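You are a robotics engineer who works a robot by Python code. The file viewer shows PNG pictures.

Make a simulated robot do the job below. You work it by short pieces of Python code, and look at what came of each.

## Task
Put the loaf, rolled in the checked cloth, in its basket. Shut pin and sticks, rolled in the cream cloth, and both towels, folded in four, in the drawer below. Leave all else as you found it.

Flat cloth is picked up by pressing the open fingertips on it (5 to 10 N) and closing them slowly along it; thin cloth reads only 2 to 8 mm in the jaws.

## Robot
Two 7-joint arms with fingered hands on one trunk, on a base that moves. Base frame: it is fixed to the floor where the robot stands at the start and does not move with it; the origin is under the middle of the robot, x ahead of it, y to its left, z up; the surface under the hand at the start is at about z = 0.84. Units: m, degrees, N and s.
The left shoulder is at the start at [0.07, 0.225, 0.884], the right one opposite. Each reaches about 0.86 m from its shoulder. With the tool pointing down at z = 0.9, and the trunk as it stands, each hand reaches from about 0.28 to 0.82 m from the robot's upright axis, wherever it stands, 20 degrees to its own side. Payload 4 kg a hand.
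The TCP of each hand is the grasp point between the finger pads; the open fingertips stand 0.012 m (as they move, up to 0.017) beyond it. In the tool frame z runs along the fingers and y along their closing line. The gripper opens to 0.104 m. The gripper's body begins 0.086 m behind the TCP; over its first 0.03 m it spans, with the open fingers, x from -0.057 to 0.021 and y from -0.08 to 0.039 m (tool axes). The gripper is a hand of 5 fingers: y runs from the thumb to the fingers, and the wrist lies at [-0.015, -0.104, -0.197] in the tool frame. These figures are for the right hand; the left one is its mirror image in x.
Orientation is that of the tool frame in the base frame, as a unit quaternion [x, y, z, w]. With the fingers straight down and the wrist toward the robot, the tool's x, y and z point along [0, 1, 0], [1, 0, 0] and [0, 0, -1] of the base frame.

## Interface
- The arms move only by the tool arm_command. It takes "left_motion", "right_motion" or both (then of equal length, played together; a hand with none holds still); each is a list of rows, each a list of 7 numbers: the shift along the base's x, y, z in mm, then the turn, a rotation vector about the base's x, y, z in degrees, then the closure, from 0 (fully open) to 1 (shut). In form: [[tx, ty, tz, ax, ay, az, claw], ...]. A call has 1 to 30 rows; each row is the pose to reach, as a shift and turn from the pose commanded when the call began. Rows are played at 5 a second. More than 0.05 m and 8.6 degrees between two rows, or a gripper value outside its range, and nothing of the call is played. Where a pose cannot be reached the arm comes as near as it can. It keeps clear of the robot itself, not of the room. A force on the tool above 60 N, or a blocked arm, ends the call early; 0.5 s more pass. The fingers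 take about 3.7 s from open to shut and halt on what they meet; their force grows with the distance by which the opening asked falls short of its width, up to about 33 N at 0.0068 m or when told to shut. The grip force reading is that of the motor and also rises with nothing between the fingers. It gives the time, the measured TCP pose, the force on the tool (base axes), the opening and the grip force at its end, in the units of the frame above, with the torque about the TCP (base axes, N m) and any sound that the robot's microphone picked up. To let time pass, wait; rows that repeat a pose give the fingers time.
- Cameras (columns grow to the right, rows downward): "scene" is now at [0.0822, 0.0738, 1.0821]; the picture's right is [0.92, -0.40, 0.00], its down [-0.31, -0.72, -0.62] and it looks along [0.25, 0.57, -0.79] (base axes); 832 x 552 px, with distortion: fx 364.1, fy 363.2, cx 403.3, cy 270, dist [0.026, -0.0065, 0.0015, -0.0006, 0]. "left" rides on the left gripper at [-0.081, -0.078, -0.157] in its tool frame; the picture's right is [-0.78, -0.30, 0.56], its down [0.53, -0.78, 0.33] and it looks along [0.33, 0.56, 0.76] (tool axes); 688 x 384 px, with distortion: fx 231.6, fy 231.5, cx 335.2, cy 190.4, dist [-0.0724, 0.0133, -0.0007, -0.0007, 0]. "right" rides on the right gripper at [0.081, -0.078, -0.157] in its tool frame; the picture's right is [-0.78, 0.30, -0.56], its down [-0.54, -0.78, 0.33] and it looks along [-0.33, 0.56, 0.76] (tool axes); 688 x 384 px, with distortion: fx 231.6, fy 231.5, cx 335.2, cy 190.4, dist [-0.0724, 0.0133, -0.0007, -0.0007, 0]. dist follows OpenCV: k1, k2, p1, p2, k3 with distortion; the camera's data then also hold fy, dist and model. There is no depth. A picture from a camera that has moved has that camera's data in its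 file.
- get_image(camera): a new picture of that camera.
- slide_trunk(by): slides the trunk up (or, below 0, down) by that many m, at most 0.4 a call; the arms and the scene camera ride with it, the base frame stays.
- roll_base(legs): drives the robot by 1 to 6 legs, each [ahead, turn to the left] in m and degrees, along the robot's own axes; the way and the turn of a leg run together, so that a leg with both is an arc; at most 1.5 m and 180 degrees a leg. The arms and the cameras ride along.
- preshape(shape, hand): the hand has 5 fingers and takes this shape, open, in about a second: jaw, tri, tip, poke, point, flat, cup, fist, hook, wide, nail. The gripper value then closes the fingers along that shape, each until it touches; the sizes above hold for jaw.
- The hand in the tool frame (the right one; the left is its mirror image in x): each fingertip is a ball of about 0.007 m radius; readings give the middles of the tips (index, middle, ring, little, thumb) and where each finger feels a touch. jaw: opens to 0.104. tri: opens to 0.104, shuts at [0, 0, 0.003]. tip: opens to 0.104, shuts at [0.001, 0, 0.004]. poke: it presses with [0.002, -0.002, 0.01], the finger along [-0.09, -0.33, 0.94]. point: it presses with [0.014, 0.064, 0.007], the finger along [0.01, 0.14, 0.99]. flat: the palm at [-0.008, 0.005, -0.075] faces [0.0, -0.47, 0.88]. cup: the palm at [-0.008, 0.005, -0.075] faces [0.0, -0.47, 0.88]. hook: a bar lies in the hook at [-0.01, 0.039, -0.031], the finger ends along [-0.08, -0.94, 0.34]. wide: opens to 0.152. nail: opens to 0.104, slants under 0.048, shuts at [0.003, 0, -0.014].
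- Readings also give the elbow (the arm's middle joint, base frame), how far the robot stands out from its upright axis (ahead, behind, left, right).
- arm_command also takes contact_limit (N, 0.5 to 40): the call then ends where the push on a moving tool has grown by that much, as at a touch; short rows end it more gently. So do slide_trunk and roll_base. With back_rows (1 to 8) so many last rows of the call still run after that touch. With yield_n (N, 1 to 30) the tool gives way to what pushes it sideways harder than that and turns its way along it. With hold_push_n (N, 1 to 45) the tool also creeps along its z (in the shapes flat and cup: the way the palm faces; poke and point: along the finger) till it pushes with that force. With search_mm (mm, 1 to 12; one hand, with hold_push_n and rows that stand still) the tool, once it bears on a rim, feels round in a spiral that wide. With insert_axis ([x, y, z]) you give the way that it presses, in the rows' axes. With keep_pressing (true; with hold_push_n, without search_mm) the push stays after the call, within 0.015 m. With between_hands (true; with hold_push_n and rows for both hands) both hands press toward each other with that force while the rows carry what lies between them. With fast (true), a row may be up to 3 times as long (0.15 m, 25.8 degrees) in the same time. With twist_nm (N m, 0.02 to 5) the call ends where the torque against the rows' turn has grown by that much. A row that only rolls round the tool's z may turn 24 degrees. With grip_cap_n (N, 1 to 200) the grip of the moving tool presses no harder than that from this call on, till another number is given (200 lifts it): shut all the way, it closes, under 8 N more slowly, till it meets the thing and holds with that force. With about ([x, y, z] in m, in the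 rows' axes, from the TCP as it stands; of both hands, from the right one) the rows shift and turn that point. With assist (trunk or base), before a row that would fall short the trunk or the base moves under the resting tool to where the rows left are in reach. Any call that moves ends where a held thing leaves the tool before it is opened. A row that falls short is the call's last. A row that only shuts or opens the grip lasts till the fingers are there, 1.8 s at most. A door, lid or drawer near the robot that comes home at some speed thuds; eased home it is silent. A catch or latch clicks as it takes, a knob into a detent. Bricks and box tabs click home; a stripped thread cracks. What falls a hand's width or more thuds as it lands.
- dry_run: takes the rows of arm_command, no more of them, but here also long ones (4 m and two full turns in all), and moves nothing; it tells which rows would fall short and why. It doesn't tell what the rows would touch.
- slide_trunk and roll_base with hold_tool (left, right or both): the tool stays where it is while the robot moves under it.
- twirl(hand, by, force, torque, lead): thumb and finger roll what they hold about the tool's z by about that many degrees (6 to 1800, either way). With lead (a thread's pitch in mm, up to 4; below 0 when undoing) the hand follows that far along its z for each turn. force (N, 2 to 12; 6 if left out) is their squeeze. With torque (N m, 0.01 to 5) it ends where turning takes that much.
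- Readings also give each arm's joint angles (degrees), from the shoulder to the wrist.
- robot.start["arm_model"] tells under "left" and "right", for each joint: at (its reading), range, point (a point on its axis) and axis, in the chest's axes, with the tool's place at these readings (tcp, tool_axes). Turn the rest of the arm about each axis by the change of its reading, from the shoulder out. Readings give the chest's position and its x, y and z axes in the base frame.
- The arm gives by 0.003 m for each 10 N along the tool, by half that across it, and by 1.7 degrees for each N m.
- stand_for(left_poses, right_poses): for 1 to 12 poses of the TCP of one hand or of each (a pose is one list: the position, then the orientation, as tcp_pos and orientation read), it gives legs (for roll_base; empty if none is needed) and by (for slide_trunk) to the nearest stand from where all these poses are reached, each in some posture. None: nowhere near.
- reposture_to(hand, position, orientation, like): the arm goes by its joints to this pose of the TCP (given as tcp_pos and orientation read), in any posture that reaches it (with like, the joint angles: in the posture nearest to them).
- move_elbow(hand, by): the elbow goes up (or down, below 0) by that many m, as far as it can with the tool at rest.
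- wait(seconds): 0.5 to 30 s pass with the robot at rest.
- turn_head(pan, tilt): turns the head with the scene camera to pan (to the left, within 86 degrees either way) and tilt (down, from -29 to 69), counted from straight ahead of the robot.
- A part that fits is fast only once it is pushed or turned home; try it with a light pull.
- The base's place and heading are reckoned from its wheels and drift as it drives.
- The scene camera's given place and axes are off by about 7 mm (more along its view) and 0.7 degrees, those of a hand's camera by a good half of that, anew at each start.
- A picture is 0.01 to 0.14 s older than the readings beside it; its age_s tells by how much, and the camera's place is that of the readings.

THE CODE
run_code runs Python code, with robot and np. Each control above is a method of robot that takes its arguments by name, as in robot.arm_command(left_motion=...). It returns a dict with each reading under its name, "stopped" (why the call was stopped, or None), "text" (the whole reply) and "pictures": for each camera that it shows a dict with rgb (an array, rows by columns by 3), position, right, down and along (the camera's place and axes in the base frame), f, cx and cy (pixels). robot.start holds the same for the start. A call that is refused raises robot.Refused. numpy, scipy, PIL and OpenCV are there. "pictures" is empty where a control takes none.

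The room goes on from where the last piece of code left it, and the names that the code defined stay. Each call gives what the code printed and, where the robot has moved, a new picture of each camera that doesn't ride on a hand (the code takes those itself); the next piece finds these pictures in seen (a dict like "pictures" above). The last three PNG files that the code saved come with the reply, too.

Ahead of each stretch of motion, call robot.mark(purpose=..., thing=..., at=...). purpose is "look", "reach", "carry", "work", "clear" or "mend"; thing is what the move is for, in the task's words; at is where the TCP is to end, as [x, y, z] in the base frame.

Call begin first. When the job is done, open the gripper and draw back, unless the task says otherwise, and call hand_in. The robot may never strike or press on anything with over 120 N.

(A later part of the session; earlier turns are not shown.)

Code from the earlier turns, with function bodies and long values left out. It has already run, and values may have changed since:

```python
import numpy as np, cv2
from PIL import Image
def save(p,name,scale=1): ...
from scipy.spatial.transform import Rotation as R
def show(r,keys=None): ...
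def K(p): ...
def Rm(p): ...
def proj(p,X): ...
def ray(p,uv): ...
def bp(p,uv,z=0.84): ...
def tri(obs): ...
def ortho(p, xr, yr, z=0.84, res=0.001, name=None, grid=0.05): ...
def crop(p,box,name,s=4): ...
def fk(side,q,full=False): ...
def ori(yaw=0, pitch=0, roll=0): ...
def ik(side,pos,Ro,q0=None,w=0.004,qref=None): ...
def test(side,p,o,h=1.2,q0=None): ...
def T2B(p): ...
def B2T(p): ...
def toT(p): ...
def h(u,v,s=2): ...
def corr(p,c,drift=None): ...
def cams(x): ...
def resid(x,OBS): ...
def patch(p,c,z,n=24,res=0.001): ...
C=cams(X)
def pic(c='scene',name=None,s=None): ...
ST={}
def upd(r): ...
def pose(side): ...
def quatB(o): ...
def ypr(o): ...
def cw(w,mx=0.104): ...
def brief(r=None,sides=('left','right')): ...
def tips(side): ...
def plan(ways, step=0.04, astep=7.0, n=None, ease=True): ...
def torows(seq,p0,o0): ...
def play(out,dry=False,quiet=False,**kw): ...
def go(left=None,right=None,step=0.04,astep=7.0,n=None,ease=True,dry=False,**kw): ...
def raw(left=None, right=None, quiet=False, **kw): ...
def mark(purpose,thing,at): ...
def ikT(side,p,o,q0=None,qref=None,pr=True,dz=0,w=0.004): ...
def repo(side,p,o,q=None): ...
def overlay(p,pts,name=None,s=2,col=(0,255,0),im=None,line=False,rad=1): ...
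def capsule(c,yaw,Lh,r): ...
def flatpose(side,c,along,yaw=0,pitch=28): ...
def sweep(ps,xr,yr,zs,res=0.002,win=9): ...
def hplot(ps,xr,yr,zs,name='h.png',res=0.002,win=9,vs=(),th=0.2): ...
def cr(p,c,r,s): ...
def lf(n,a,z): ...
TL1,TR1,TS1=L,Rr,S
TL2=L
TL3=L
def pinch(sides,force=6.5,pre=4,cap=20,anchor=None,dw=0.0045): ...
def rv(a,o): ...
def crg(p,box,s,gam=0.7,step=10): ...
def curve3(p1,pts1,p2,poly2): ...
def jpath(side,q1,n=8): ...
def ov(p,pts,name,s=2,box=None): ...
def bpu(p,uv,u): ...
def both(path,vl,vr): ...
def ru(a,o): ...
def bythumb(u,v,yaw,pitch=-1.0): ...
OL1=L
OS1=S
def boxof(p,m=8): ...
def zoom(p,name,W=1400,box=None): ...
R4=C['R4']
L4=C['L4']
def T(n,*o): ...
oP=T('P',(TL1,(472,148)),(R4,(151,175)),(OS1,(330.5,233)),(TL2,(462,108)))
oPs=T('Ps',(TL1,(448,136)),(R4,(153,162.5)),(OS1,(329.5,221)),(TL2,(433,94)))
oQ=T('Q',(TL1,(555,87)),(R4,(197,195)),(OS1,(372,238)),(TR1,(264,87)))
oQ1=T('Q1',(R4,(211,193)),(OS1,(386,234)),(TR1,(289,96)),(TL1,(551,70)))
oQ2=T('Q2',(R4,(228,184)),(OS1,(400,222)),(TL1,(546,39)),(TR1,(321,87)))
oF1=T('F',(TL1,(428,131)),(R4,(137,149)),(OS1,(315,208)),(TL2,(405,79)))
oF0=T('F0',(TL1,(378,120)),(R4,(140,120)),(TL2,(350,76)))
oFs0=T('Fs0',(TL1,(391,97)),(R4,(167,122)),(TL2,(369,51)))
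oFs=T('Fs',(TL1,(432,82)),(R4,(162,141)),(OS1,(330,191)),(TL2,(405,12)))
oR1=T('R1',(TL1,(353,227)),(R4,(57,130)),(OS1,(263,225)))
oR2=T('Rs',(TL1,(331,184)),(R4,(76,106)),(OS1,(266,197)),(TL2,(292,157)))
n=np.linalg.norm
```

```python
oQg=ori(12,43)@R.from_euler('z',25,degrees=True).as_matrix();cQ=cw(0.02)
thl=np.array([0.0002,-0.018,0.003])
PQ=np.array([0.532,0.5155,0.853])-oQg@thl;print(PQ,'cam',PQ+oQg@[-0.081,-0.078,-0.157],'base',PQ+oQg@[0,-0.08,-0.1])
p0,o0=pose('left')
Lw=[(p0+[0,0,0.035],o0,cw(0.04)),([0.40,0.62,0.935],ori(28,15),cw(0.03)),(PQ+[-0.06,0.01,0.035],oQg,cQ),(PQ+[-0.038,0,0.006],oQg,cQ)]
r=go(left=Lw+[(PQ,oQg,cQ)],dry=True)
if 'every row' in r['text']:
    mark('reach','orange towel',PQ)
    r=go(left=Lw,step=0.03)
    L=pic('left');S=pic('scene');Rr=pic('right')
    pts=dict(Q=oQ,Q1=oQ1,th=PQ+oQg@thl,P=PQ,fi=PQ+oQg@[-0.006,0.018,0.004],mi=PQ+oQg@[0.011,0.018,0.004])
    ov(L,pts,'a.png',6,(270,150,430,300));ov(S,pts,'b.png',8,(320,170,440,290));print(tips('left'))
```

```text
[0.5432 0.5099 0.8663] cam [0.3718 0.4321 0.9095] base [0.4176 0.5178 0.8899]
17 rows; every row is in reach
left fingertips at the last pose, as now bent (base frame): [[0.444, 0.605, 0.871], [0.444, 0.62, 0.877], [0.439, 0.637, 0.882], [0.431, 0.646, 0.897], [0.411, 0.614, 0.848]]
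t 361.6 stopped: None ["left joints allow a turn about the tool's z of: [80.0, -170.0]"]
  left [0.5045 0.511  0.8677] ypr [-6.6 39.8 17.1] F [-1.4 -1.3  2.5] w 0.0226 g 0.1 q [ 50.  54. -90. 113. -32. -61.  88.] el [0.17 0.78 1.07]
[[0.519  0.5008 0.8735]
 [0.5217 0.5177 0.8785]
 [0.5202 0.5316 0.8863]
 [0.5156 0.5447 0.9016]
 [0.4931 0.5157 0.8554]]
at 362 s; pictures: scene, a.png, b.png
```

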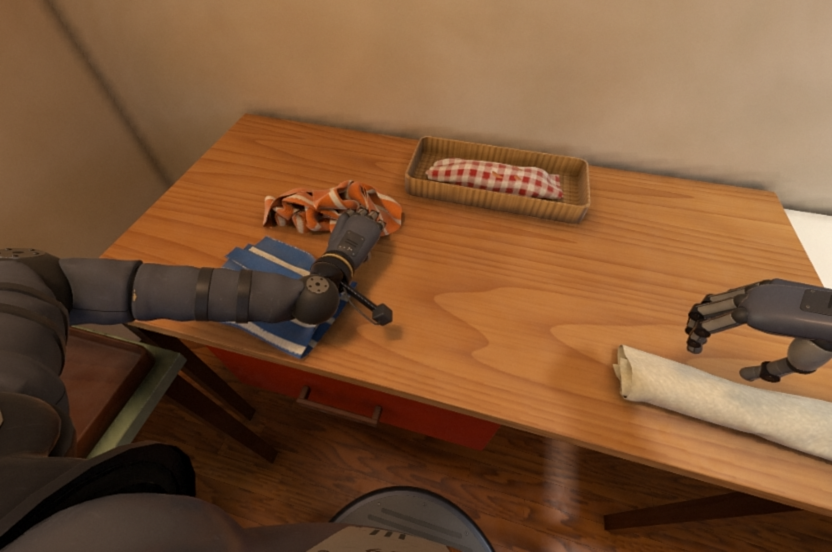

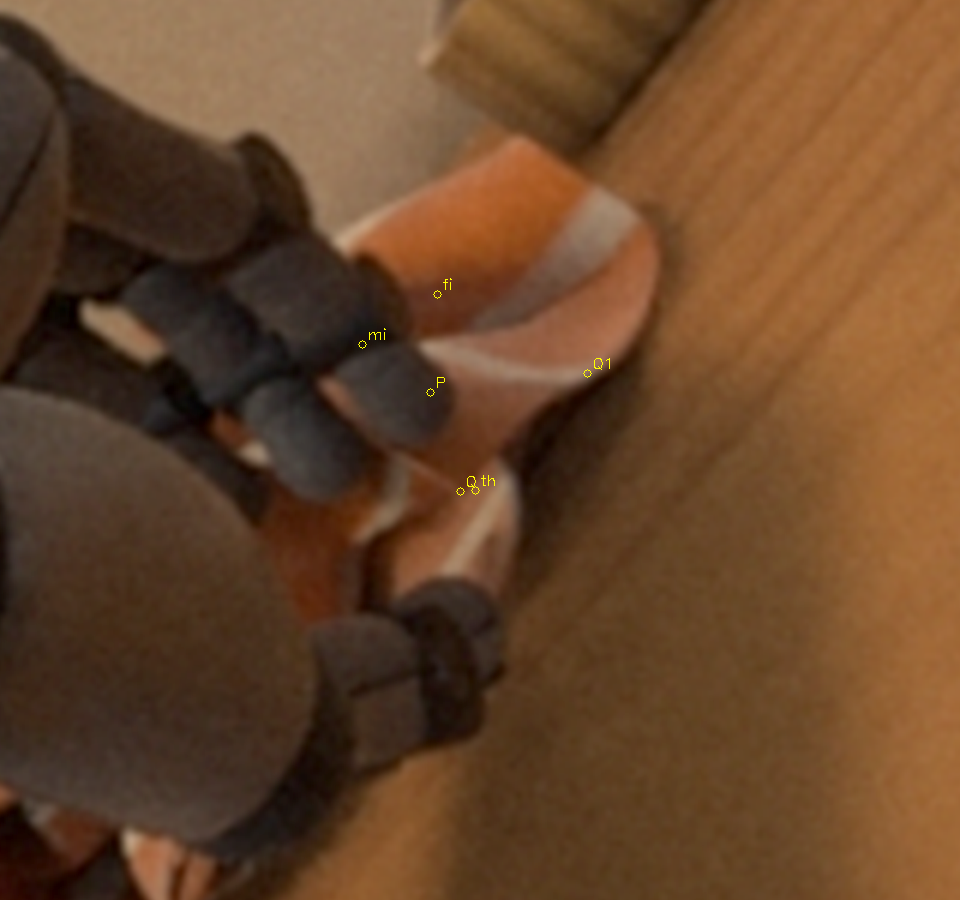

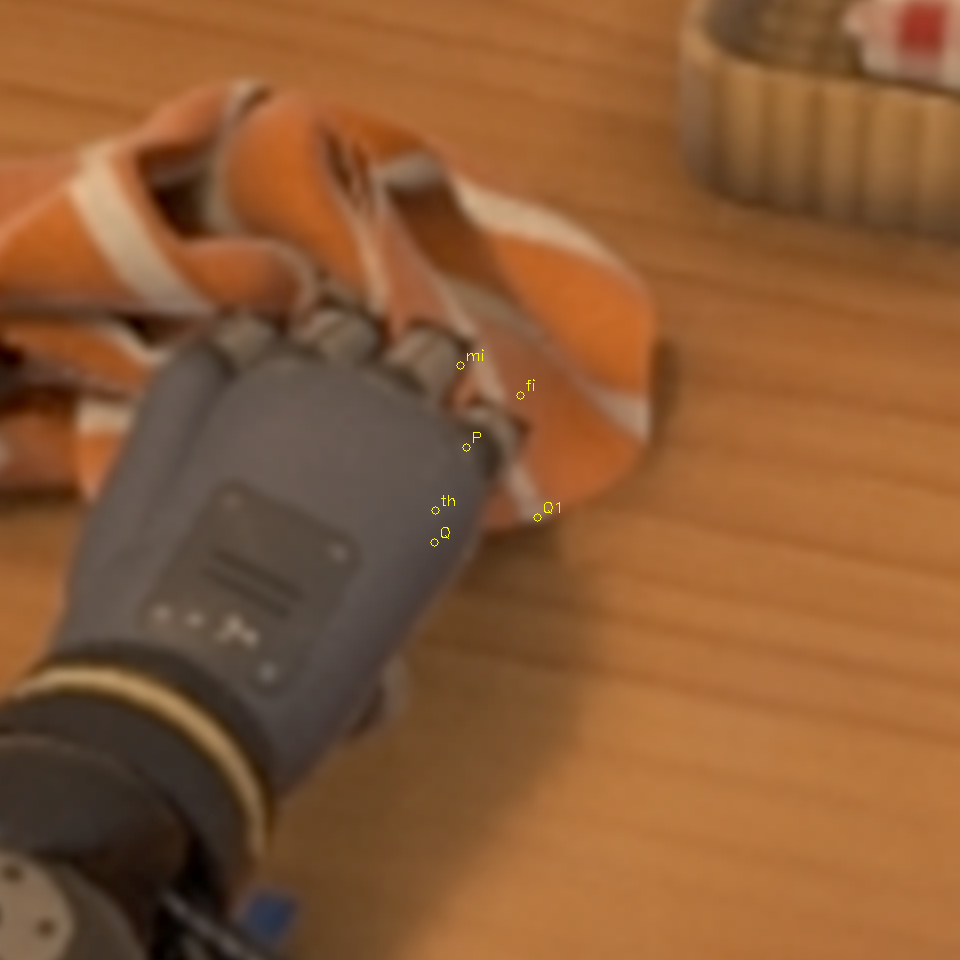

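```python
curve3(L,[(345,245),(348,240),(351,235),(353,230)],TL2,[(493,90),(520,70),(540,48),(551,33),(554,20),(552,8)])
curve3(TL2,[(520,70),(540,48),(551,33),(554,22)],TR1,[(195,52),(215,64),(235,79),(255,87),(265,88)])
curve3(TL1,[(515,117),(530,102),(540,90),(543,83)],R4,[(165,183),(180,188),(197,191)])
Image.fromarray(crg(L,(310,200,390,280),11,0.55)).save('a.png')
```

```text
(345, 245) [543.  43.] [0.5206 0.5244 0.8507] 0.0001
(348, 240) [548.  37.] [0.5229 0.5194 0.8509] 0.0
(351, 235) [551.  32.] [0.5256 0.5147 0.8508] 0.0001
(353, 230) [553.  26.] [0.5294 0.5108 0.8514] 0.0001
(520, 70) [219.  67.] [0.5139 0.5476 0.847 ] 0.0
(540, 48) [250.  85.] [0.5252 0.5226 0.842 ] 0.0
(551, 33) [263.  88.] [0.5283 0.5121 0.8464] 0.0
(554, 22) [265.  88.] [0.5287 0.5096 0.8511] 0.0027
(515, 117) [186. 189.] [0.5289 0.5378 0.8259] 0.0
(530, 102) [180. 188.] [0.5092 0.5404 0.8735] 0.0002
(540, 90) [183. 189.] [0.5081 0.5331 0.8839] 0.0
(543, 83) [170. 185.] [0.4911 0.5487 0.9201] 0.0
at 362 s; pictures: a.png
```

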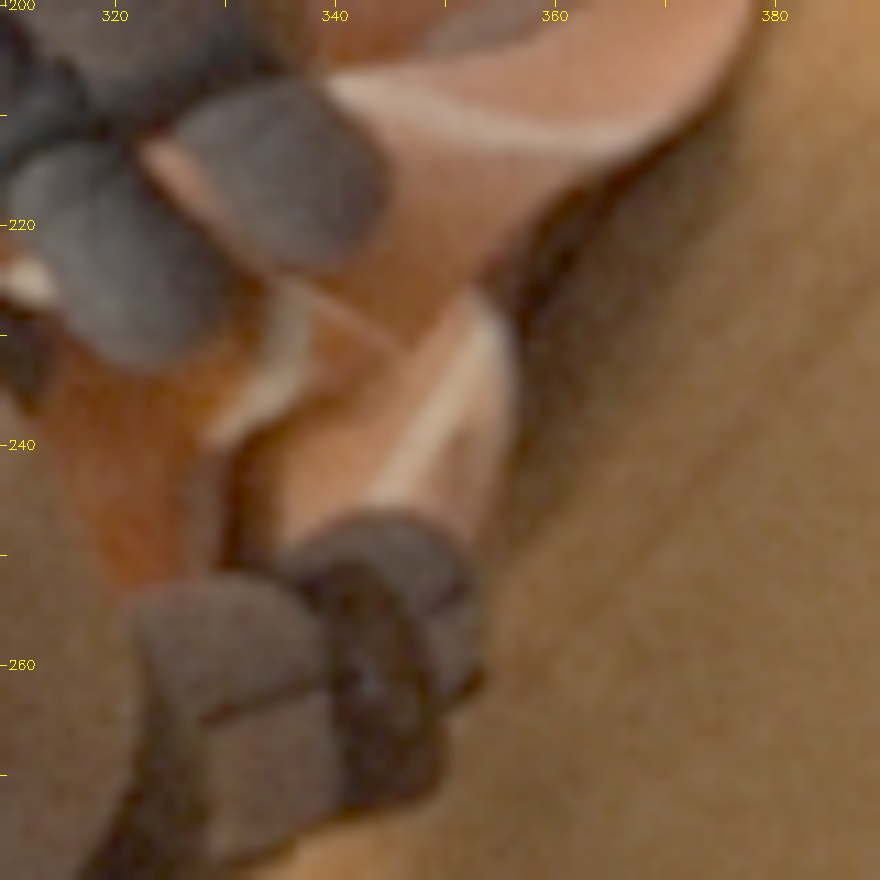

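```python
mark('reach','orange towel',PQ)
p0,o0=pose('left')
r=go(left=[(p0+[0.018,0.002,0],oQg,cQ),(p0+[0.033,0.001,0],oQg,cQ),(p0+[0.038,-0.001,0],oQg,cQ)],step=0.012)
L=pic('left');a=crg(L,(290,180,390,280),8,0.55)
r=raw(left=[[0,0,0,cw(0.012)],[0,0,0,1.0],[0,0,0,1.0],[0,0,0,1.0]],grip_cap_n=20)
L=pic('left');b=crg(L,(290,180,390,280),8,0.55);Image.fromarray(np.hstack([a,b])).save('a.png');print(ST['left_gripper_width'])
```

```text
t 363.1 stopped: None ["left joints allow a turn about the tool's z of: [80.0, -180.0]"]
  left [0.5421 0.5099 0.8682] ypr [-6.6 40.  16.7] F [-0.7 -0.8  1. ] w 0.0202 g 0.1 q [ 54.  51. -90. 106. -30. -57.  89.] el [0.18 0.77 1.07]
t 364.5 stopped: stopped in row 2 (left hand): the held thing left the tool; the commanded pose is now the measured one ['left_mean force: [-0.44, -0.95, 1.18]', 'right_mean force: [-0.65, 0.71, -0.11]', "left joints allow a turn about the tool's z of: [80.0, -180.0]", 'stopped in row 2 (left hand): the held thing left the tool; the commanded pose is now the measured one']
  left [0.5423 0.5097 0.8678] ypr [-6.6 40.  16.7] F [-0.6 -0.9  1.1] w 0.0 g 0.1 q [ 53.  51. -90. 106. -30. -57.  89.] el [0.18 0.77 1.07]
0.0
at 365 s; pictures: scene, a.png
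```

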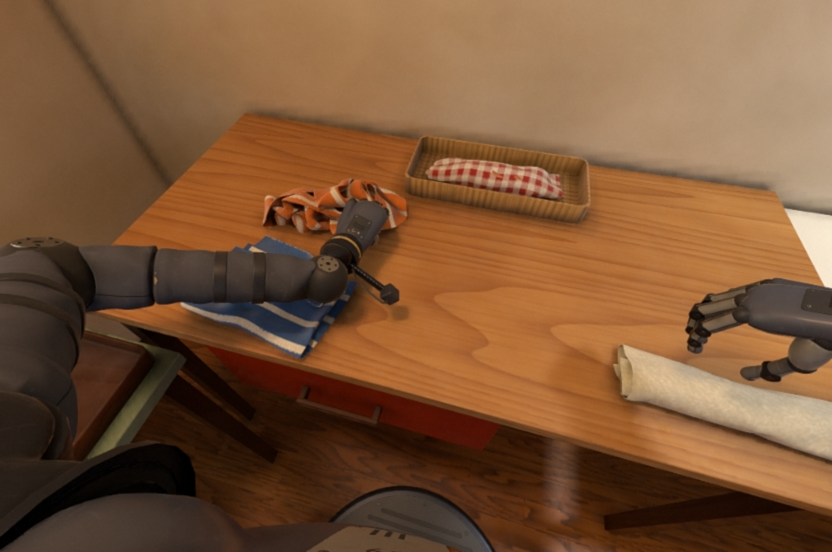

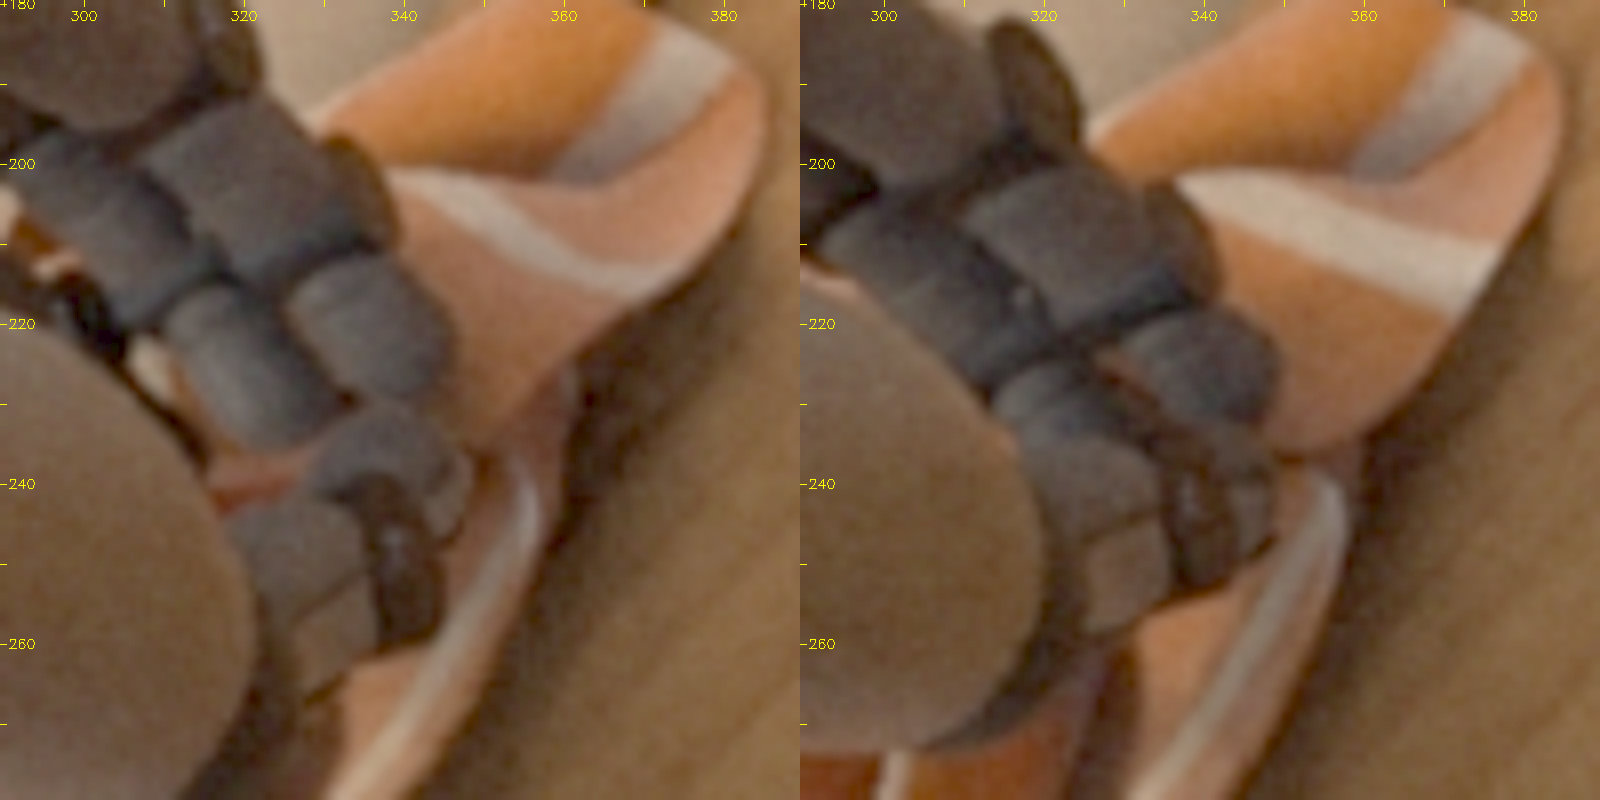

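```python
L=pic('left','L.png');Rr=pic('right','R.png');S=pic('scene');Image.fromarray(crg(S,(320,160,430,260),9,0.6)).save('a.png');r=upd(robot.get_image(camera='scene'));print(tips('left'),ST.get('left_touch'),ST['left_grip_force'])
```

```text
[[0.5495 0.5016 0.8681]
 [0.5509 0.5192 0.8716]
 [0.5459 0.5365 0.8759]
 [0.5418 0.547  0.8908]
 [0.54   0.5115 0.8633]] [[-0.0028, 0.0301, -0.0103], None, None, None, None] 0.1
at 365 s; pictures: L.png, R.png, a.png
```

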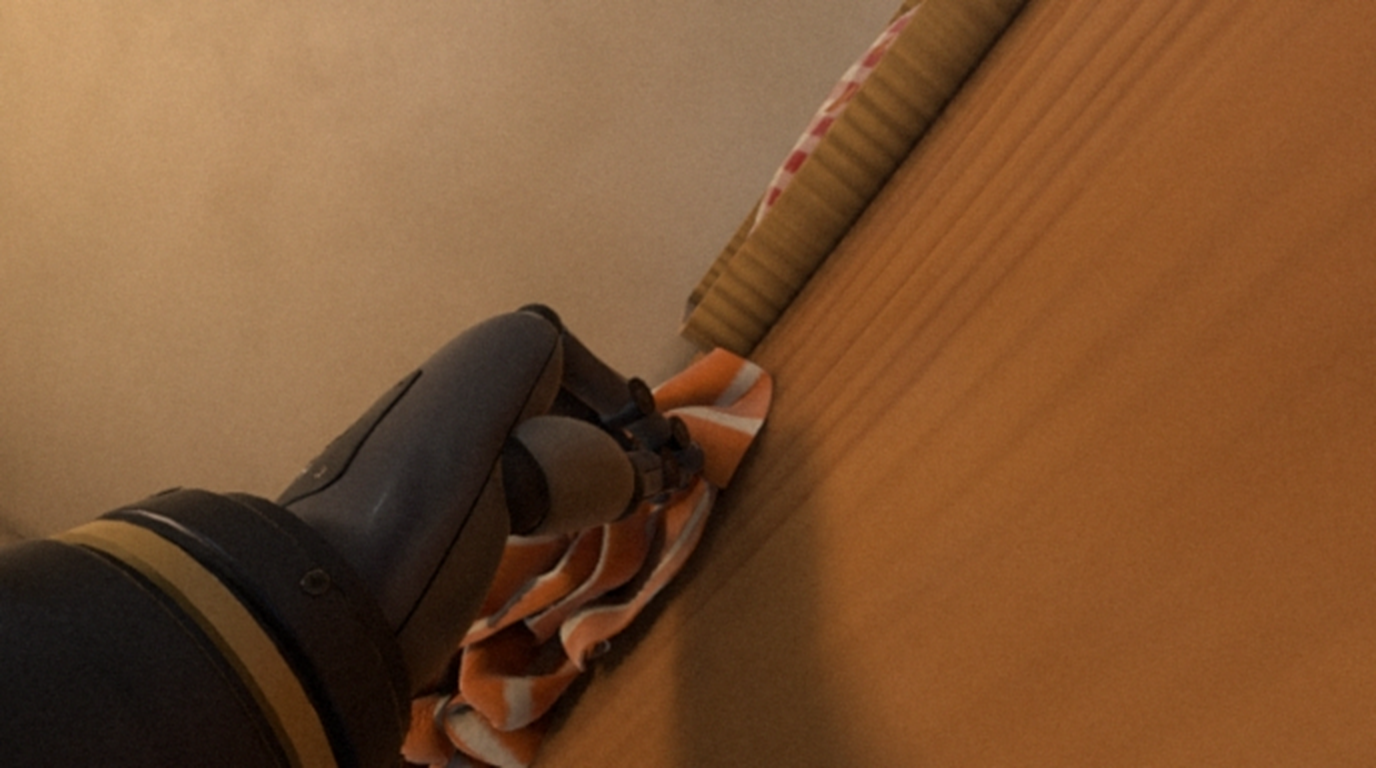

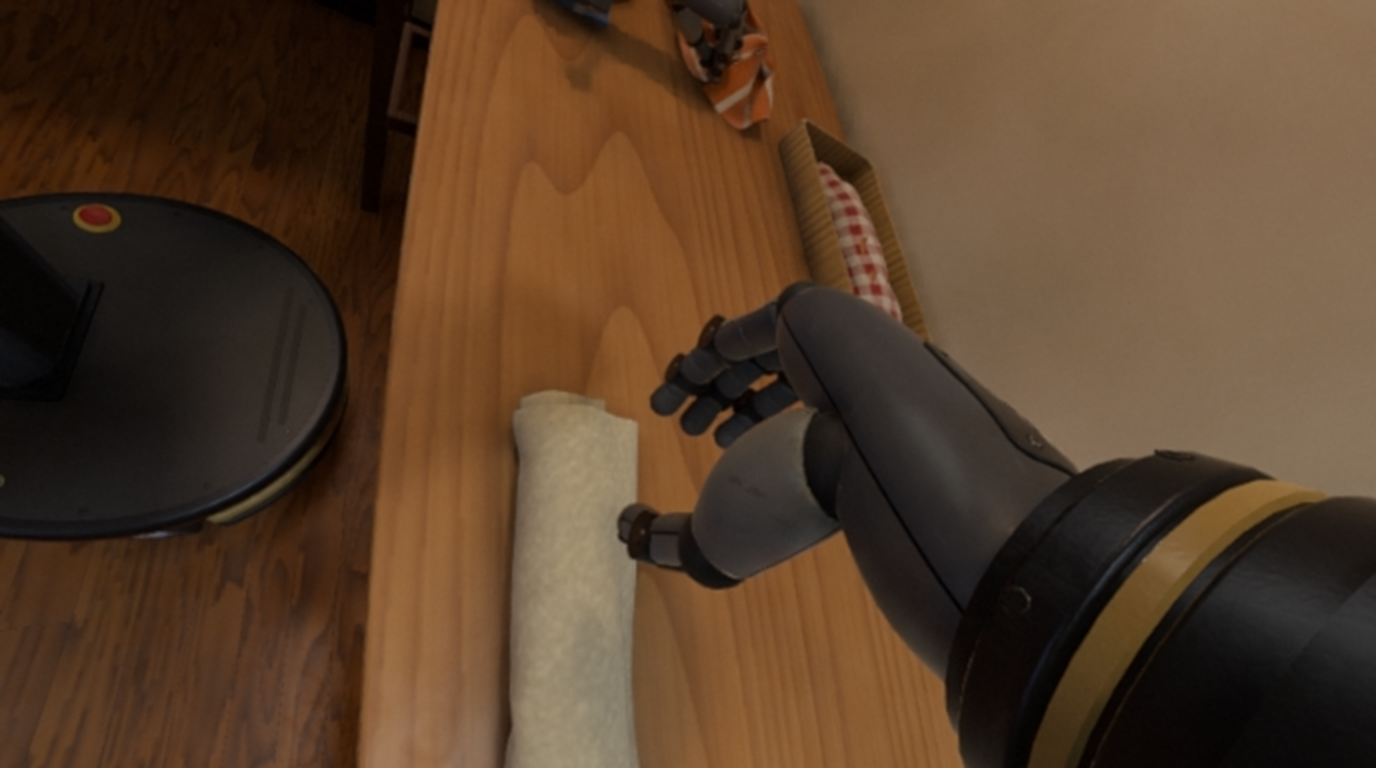

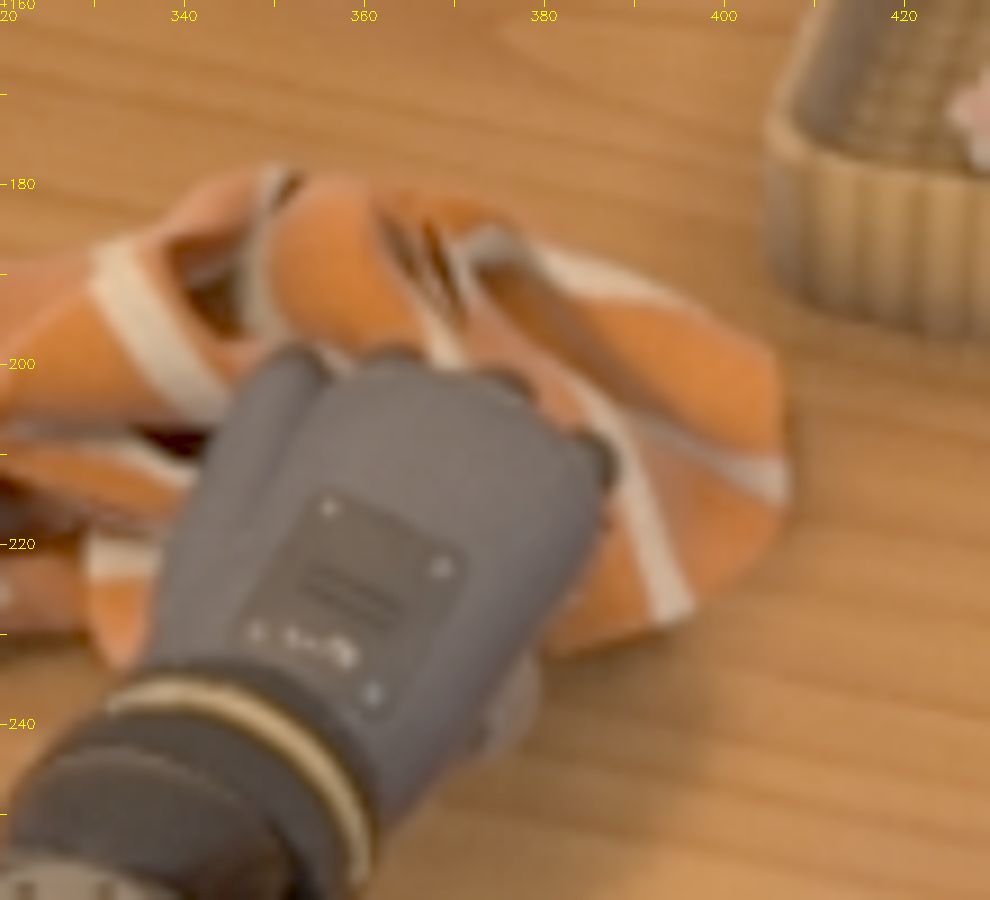

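```python
Image.fromarray(np.hstack([crg(L,(315,165,395,265),10,0.55),np.pad(crg(Rr,(330,0,400,75),12,0.5),((0,100),(0,0),(0,0)))])).save('a.png')
T('Q1',(L,h(757,428)),(S,(394,228)),(Rr,h(722,115)))
T('Q2',(L,h(754,367)),(S,(407,212)),(Rr,h(752,122)))
print(bp(L,[h(722,488)],0.845),bp(L,[h(722,488)],0.85),bp(L,[h(722,488)],0.855),bp(S,[(381,232.5)],0.85))
```

```text
Q1 [0.5715 0.4831 0.8402] [0.0011 0.0028 0.0021]
Q2 [0.6045 0.4658 0.8568] [0.0041 0.0016 0.0044]
[[0.5455 0.5075 0.845 ]] [[0.5327 0.5019 0.85  ]] [[0.5198 0.4963 0.855 ]] [[0.5397 0.5027 0.85  ]]
at 365 s; pictures: a.png
```

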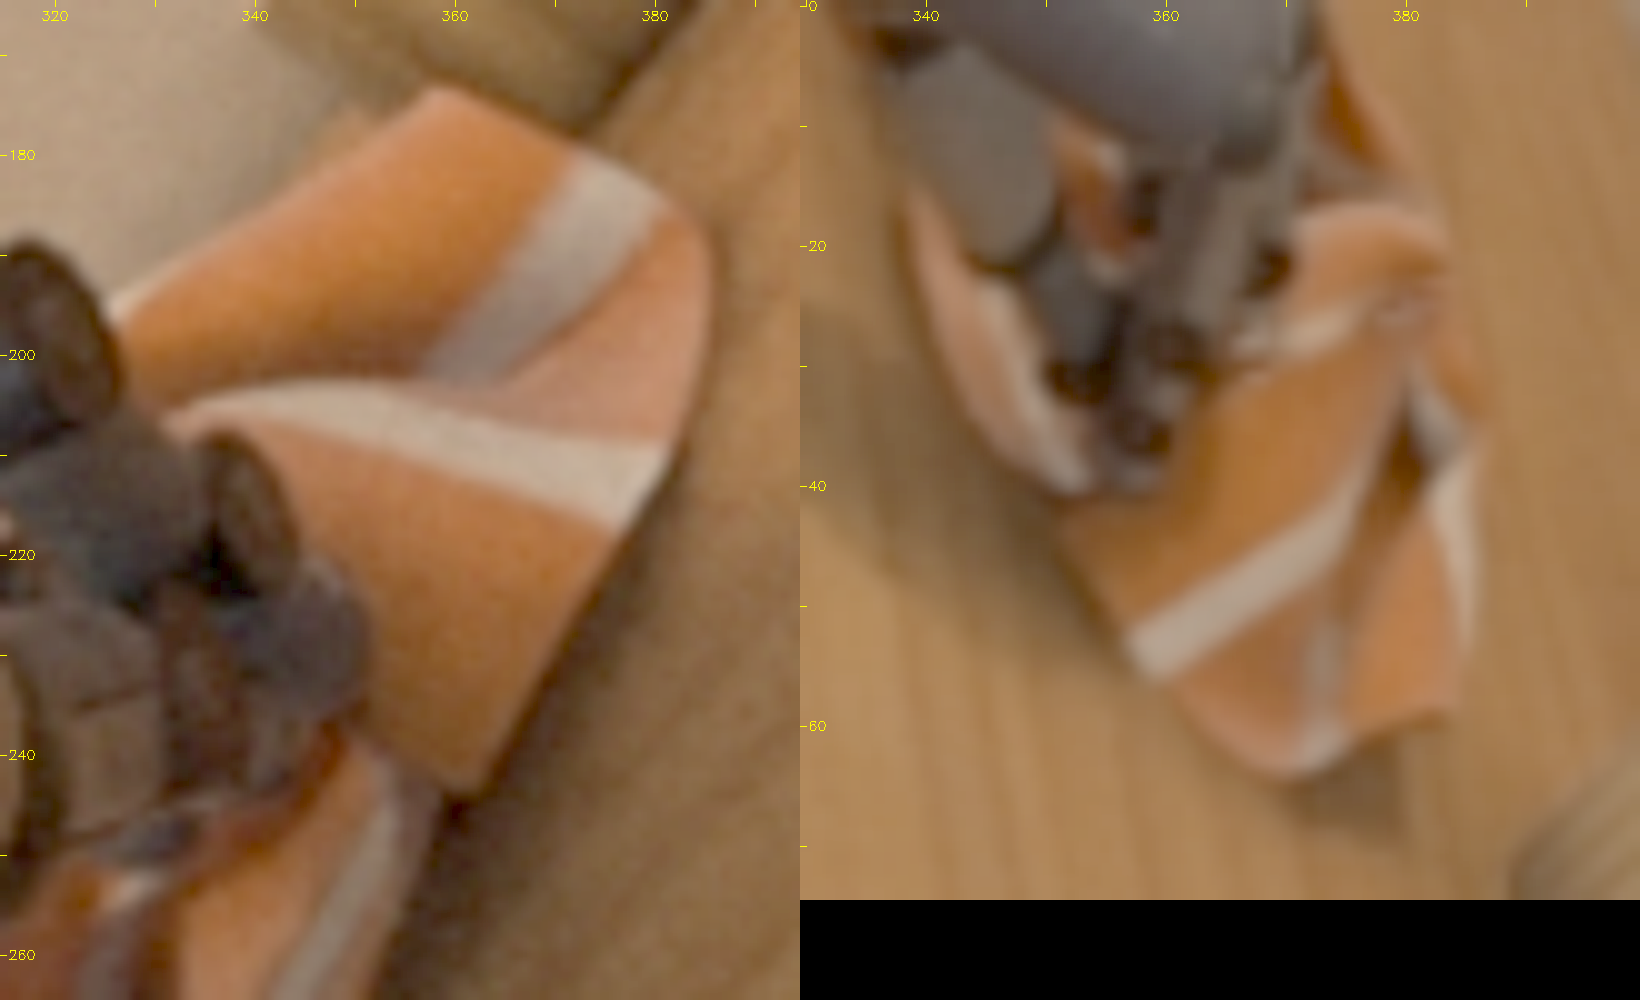

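```python
mark('mend','orange towel',[0.512,0.51,0.875])
p0,o0=pose('left')
r=go(left=[(p0+[-0.015,0,0.004],oQg,cw(0.014)),(p0+[-0.032,0,0.008],oQg,cw(0.028))],step=0.012)
L=pic('left');Rr=pic('right');S=pic('scene')
Image.fromarray(np.hstack([crg(L,(305,165,395,265),9,0.55),crg(Rr,(325,0,400,75),12,0.5)])).save('a.png');Image.fromarray(crg(S,(320,160,430,260),9,0.6)).save('b.png');print(tips('left'))
```

```text
t 366.8 stopped: None ["left joints allow a turn about the tool's z of: [80.0, -170.0]"]
  left [0.5104 0.5101 0.8758] ypr [-7.  40.  16.7] F [ 3.2 -1.9 -0.5] w 0.0266 g 0.1 q [ 51.  54. -90. 113. -31. -60.  88.] el [0.17 0.78 1.07]
[[0.5278 0.4992 0.8844]
 [0.5293 0.5155 0.8885]
 [0.5294 0.5299 0.8967]
 [0.5249 0.5431 0.9108]
 [0.4969 0.5165 0.8601]]
at 367 s; pictures: scene, a.png, b.png
```

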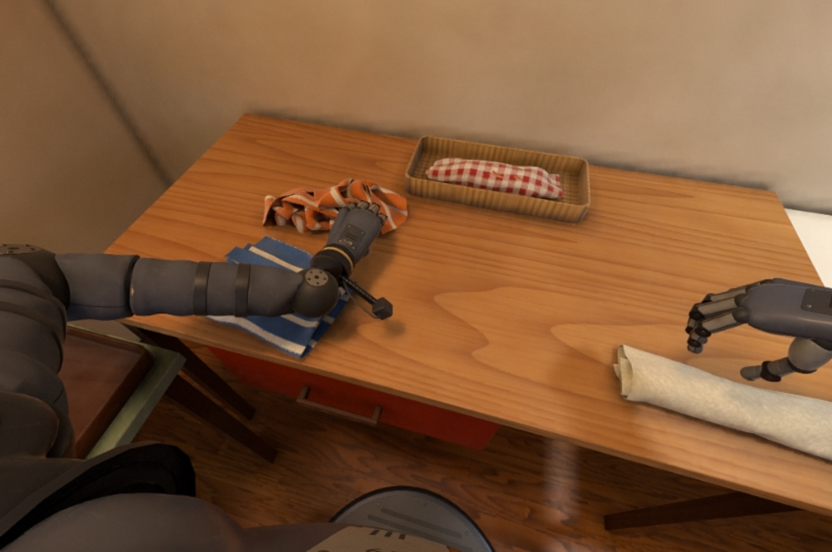

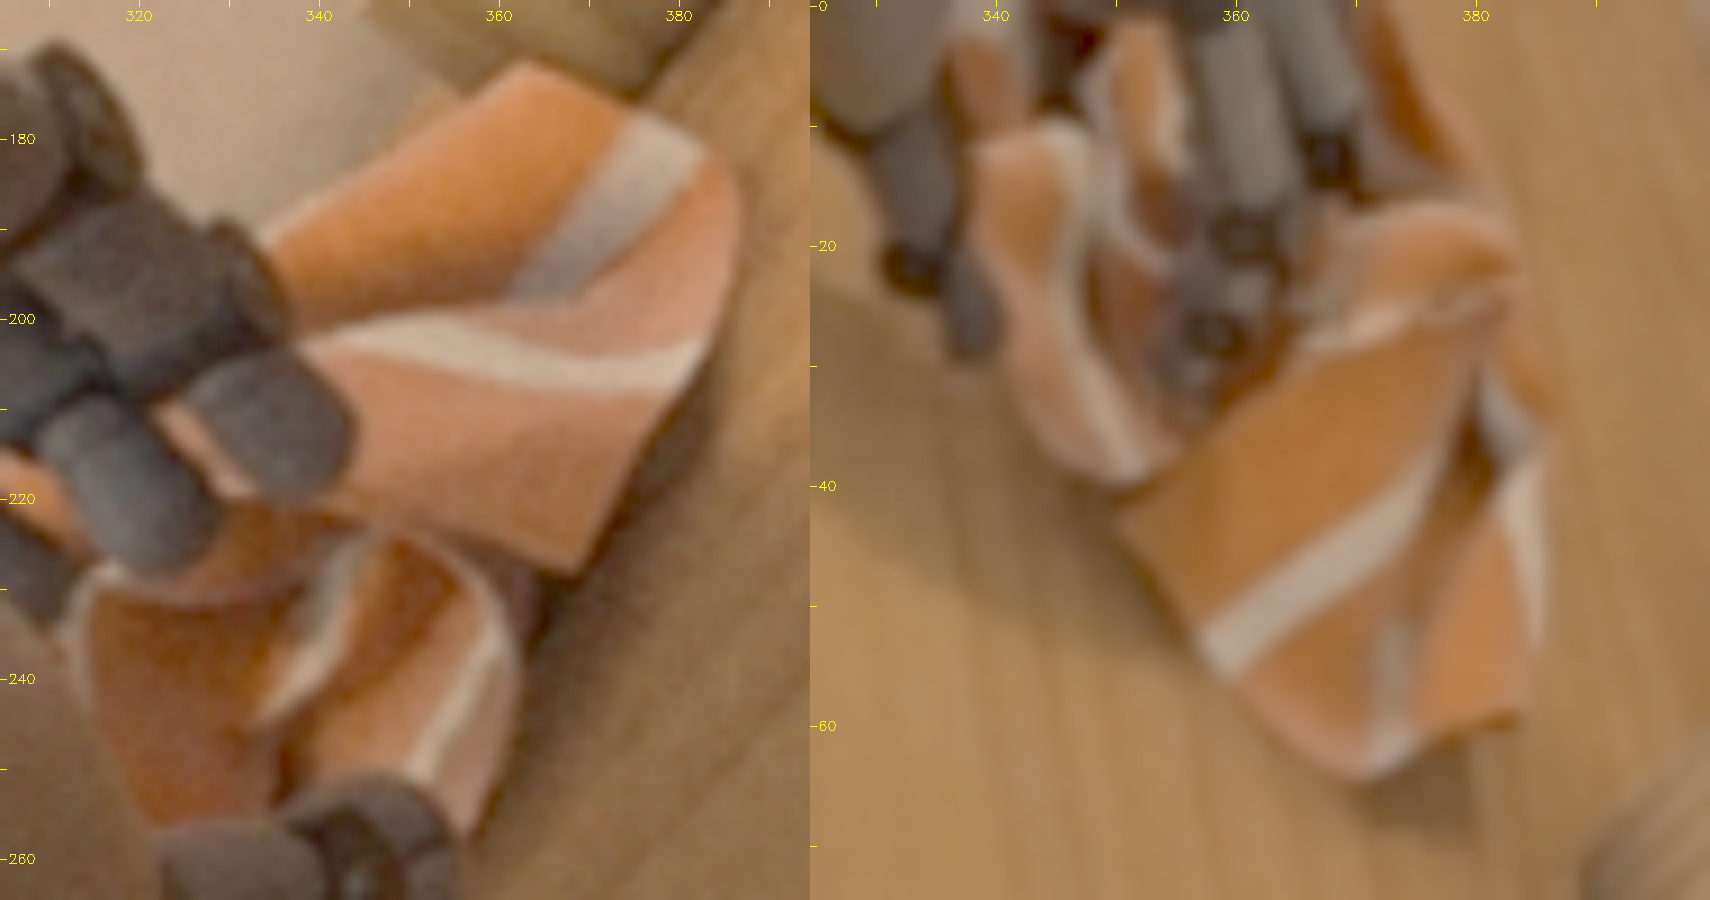

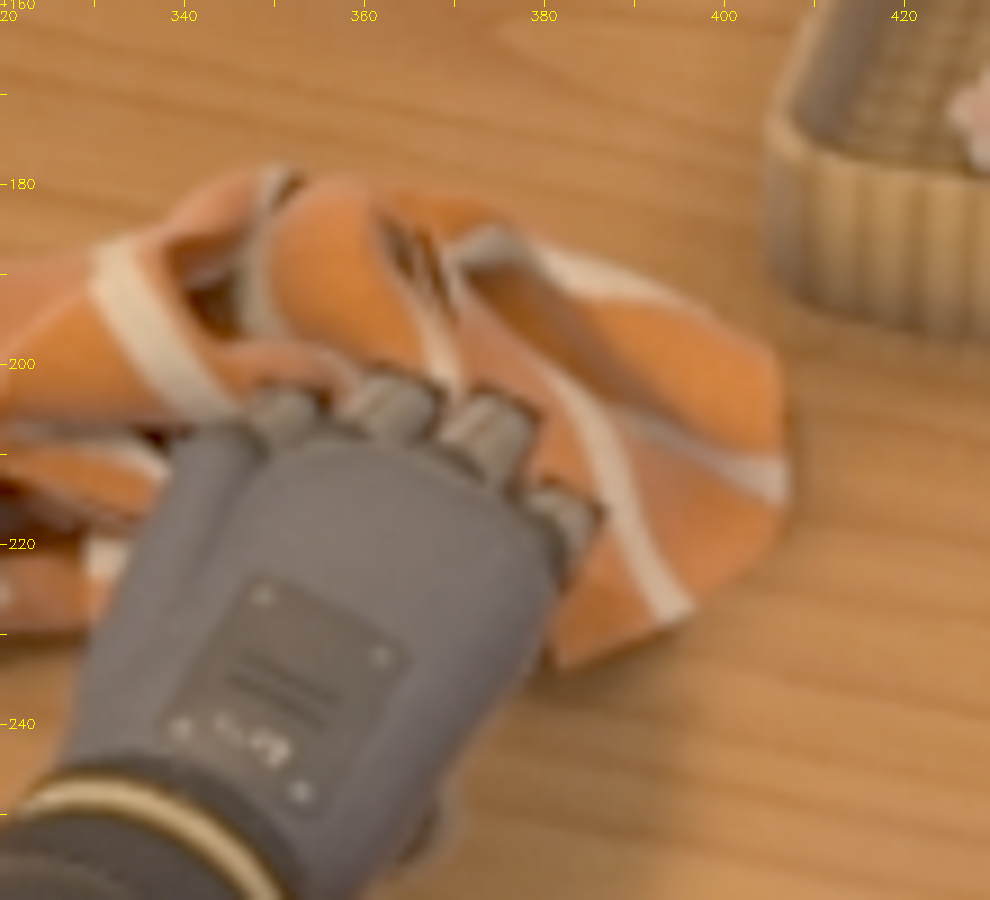

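```python
oQ=T('Q',(L,(368.5,228)),(Rr,(350.3,42.5)),(S,(382,234)))
oQ1=T('Q1',(L,(381,205)),(Rr,(358.5,54.5)),(S,(394.5,228)))
T('Q2',(L,(379,179.5)),(Rr,(373,62)),(S,(407,212.5)))
print('long');curve3(L,[(358,225),(348,222.5),(340,220.5),(330,219),(323,211)],Rr,[(350.3,42.5),(354,38),(358,34),(362,31),(366,28),(372,26),(380,23)])
print('stripe');curve3(L,[(372,206.5),(362,205),(352,202),(343,202)],Rr,[(358.5,54.5),(366,49),(372,44),(376,38),(379,30)])
print('band edge');curve3(L,[(358,250),(361,244),(364,236),(365,230)],Rr,[(338,18),(341,30),(344,37),(349,41),(353,41)])
print('band stripe');curve3(L,[(352,249),(356,241),(359,235)],Rr,[(346,15),(346,28),(349,35),(352,39)])
```

```text
Q [0.5337 0.499  0.8512] [0.0016 0.0012 0.0011]
Q1 [0.5619 0.4801 0.8458] [0.0007 0.0006 0.0008]
Q2 [0.6014 0.4647 0.8554] [0.0016 0.0018 0.0026]
long
(358, 225) [352.  40.] [0.5352 0.5026 0.859 ] 0.0001
(348, 222.5) [355.  37.] [0.539  0.5075 0.8669] 0.0001
(340, 220.5) [358.  34.] [0.5429 0.5119 0.8734] 0.0
(330, 219) [362.  31.] [0.5512 0.5199 0.8806] 0.0001
(323, 211) [365.  29.] [0.5528 0.5177 0.891 ] 0.0
stripe
(372, 206.5) [361.  53.] [0.569  0.4882 0.8494] 0.0
(362, 205) [365.  50.] [0.577  0.4953 0.8568] 0.0001
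(352, 202) [369.  47.] [0.5837 0.501  0.8663] 0.0001
(343, 202) [372.  44.] [0.5914 0.5094 0.873 ] 0.0001
band edge
(358, 250) [343.  36.] [0.5152 0.5147 0.8505] 0.0
(361, 244) [346.  38.] [0.5224 0.5114 0.8493] 0.0
(364, 236) [344.  37.] [0.5098 0.4986 0.8568] 0.0001
(365, 230) [347.  39.] [0.518  0.4966 0.8566] 0.0
band stripe
(352, 249) [352.  39.] [0.5514 0.5345 0.8428] 0.0009
(356, 241) [352.  39.] [0.5438 0.5214 0.8487] 0.0017
(359, 235) [352.  39.] [0.5385 0.5123 0.8528] 0.0023
at 367 s; pictures: none, as the robot has not moved
```

```python
oPg=ori(15,42);cP=cw(0.018)
thr=np.array([0,-0.017,0.003])
thP=np.array([0.523,0.588,0.848]);PP=thP-oPg@thr;print(PP,'cam',PP+oPg@[0.081,-0.078,-0.157],'base',PP+oPg@[0,-0.08,-0.1])
fP=np.array([np.cos(np.radians(15)),np.sin(np.radians(15)),0])
Lw=[([0.49,0.54,0.92],ori(-5,35),cw(0.03)),([0.46,0.68,1.0],ori(-25,25),cw(0.035)),([0.45,0.78,1.02],ori(-45,20),cw(0.035)),([0.45,0.78,1.02],ori(-45,20),cw(0.035))]
Rw=[([0.36,0.08,0.985],ori(50,10),cw(0.035)),([0.43,0.30,0.97],ori(30,28),cw(0.025)),(PP-0.07*fP+[0,-0.01,0.05],oPg,cP),(PP-0.042*fP+[0,0,0.008],oPg,cP)]
r=go(left=Lw+[Lw[-1]],right=Rw+[(PP,oPg,cP)],dry=True)
```

```text
[0.5333 0.5908 0.8616] cam [0.3548 0.6268 0.9261] base [0.4112 0.558  0.8824]
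22 rows; right hand would fall short: row 19, 20, 21, 22 (row 19: the arm would meet the robot's body; short by 0.009 m and 0.0 degrees; no clear posture reaches the last pose from here; with assist the robot looks for a place from which the rows are in reach)
left fingertips at the last pose, as now bent (base frame): [[0.292, 0.84, 1.023], [0.301, 0.854, 1.023], [0.309, 0.869, 1.027], [0.316, 0.882, 1.04], [0.261, 0.867, 1.01]]
right fingertips at the last pose, as now bent (base frame): [[0.416, 0.704, 0.877], [0.424, 0.689, 0.877], [0.43, 0.673, 0.88], [0.431, 0.657, 0.891], [0.383, 0.68, 0.841]]
at 367 s; pictures: scene
```

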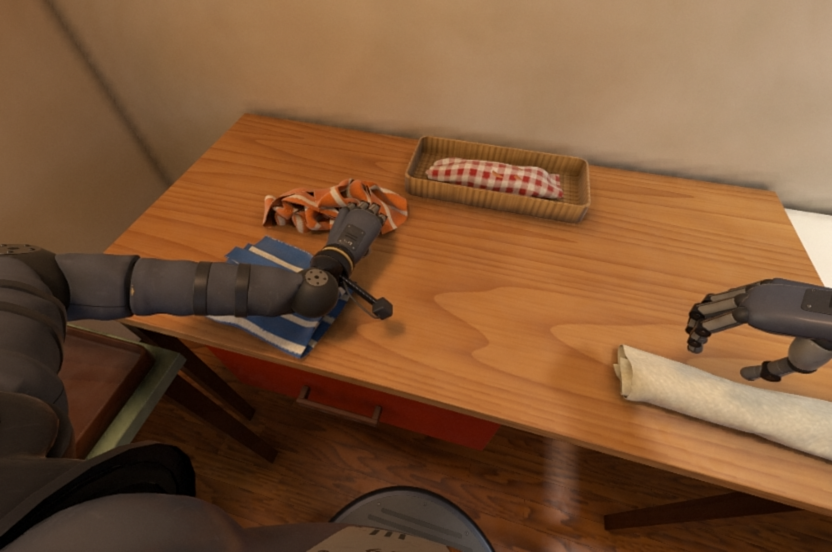

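```python
for yw,pt in ((22,38),(28,40),(34,42)):
    oPg=ori(yw,pt);PP=thP-oPg@thr;fP=np.array([np.cos(np.radians(yw)),np.sin(np.radians(yw)),0])
    Rw=[([0.36,0.08,0.985],ori(50,10),cw(0.035)),([0.43,0.30,0.97],ori(40,28),cw(0.025)),(PP-0.07*fP+[0,-0.01,0.05],oPg,cP),(PP-0.042*fP+[0,0,0.008],oPg,cP)]
    r=go(left=Lw+[Lw[-1]],right=Rw+[(PP,oPg,cP)],dry=True)
```

```text
21 rows; right hand would fall short: row 19, 20, 21 (row 19: the arm would meet the robot's body; short by 0.01 m and 0.0 degrees; the last pose is in reach with the trunk moved by -0.1 m; with assist the robot looks for a place from which the rows are in reach)
left fingertips at the last pose, as now bent (base frame): [[0.292, 0.84, 1.023], [0.301, 0.854, 1.023], [0.309, 0.869, 1.027], [0.316, 0.882, 1.04], [0.261, 0.867, 1.01]]
right fingertips at the last pose, as now bent (base frame): [[0.415, 0.708, 0.874], [0.425, 0.694, 0.874], [0.433, 0.679, 0.878], [0.436, 0.664, 0.889], [0.383, 0.679, 0.842]]
21 rows; right hand would fall short: row 20, 21 (row 20: the arm would meet the robot's body; short by 0.01 m and 0.0 degrees; the last pose is in reach with the trunk moved by -0.1 m; with assist the robot looks for a place from which the rows are in reach)
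left fingertips at the last pose, as now bent (base frame): [[0.292, 0.84, 1.023], [0.301, 0.854, 1.023], [0.309, 0.869, 1.027], [0.316, 0.882, 1.04], [0.261, 0.867, 1.01]]
right fingertips at the last pose, as now bent (base frame): [[0.412, 0.71, 0.875], [0.423, 0.697, 0.875], [0.432, 0.683, 0.879], [0.437, 0.668, 0.89], [0.383, 0.678, 0.842]]
21 rows; every row is in reach
left fingertips at the last pose, as now bent (base frame): [[0.292, 0.84, 1.023], [0.301, 0.854, 1.023], [0.309, 0.869, 1.027], [0.316, 0.882, 1.04], [0.261, 0.867, 1.01]]
right fingertips at the last pose, as now bent (base frame): [[0.408, 0.711, 0.877], [0.42, 0.7, 0.877], [0.431, 0.686, 0.88], [0.437, 0.672, 0.891], [0.384, 0.678, 0.841]]
at 367 s; pictures: scene
```

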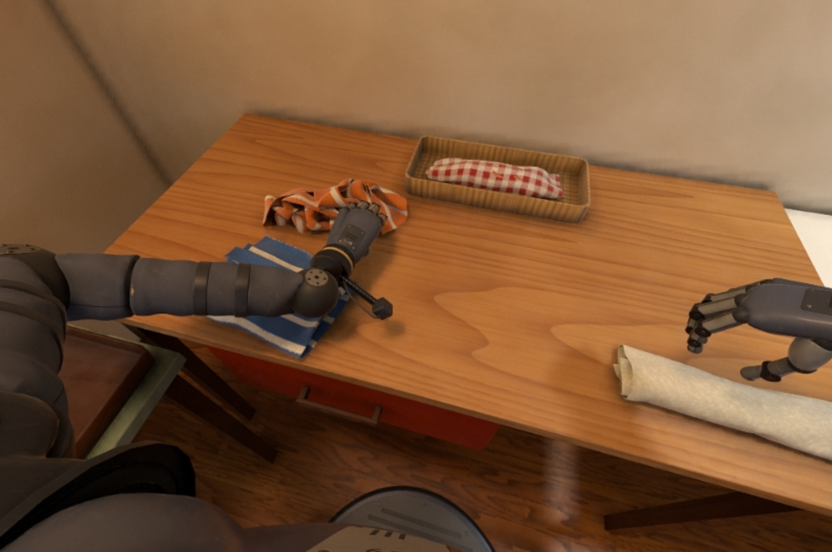

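```python
yw=34;oPg=ori(yw,43);thP=np.array([0.520,0.587,0.848]);PP=thP-oPg@thr;fP=np.array([np.cos(np.radians(yw)),np.sin(np.radians(yw)),0])
Rw=[([0.36,0.08,0.985],ori(50,10),cw(0.035)),([0.42,0.30,0.97],ori(40,28),cw(0.025)),(PP-0.07*fP+[0,-0.01,0.045],oPg,cP),(PP-0.04*fP+[0,0,0.008],oPg,cP)]
r=go(left=Lw+[Lw[-1]],right=Rw+[(PP,oPg,cP)],dry=True)
if 'every row' in r['text']:
    mark('reach','orange towel',PP)
    r=go(left=Lw,right=Rw,step=0.035)
    L=pic('left');S=pic('scene');Rr=pic('right')
    pts=dict(P=oP,Ps=oPs,a=(0.5098,0.5854,0.859),e=(0.5108,0.5723,0.8486),th=thP)
    ov(Rr,pts,'a.png',7,(260,160,400,290));ov(L,pts,'b.png');print(tips('right'))
    ortho(S,(0.20,0.70),(0.40,0.90),0.846,0.0005,'o.png');
```

```text
21 rows; every row is in reach
left fingertips at the last pose, as now bent (base frame): [[0.292, 0.84, 1.023], [0.301, 0.854, 1.023], [0.309, 0.869, 1.027], [0.316, 0.882, 1.04], [0.261, 0.867, 1.01]]
right fingertips at the last pose, as now bent (base frame): [[0.405, 0.71, 0.877], [0.417, 0.698, 0.877], [0.428, 0.685, 0.881], [0.434, 0.67, 0.891], [0.382, 0.677, 0.841]]
t 372.5 stopped: None ["left joints allow a turn about the tool's z of: [120.0, -40.0]", "right joints allow a turn about the tool's z of: [0.0, -100.0]"]
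  left [0.4497 0.7799 1.0198] ypr [-44.9  19.9   0. ] F [0.9 1.4 0.6] w 0.0343 g 0.1 q [ 76.  88. -81.  81. 143. -55. -71.] el [0.04 0.85 1.2 ]
  right [0.4955 0.57   0.8701] ypr [34.3 42.9 -0.1] F [-0.1 -0.8  2.1] w 0.0173 g 0.0 q [ 43. -10. -77.  67. -37. -38.  80.] el [0.22 0.15 0.97]
[[0.504  0.5831 0.8783]
 [0.5131 0.5681 0.8783]
 [0.5215 0.5539 0.8818]
 [0.5237 0.538  0.891 ]
 [0.4866 0.5634 0.856 ]]
at 373 s; pictures: scene, a.png, b.png, o.png
```

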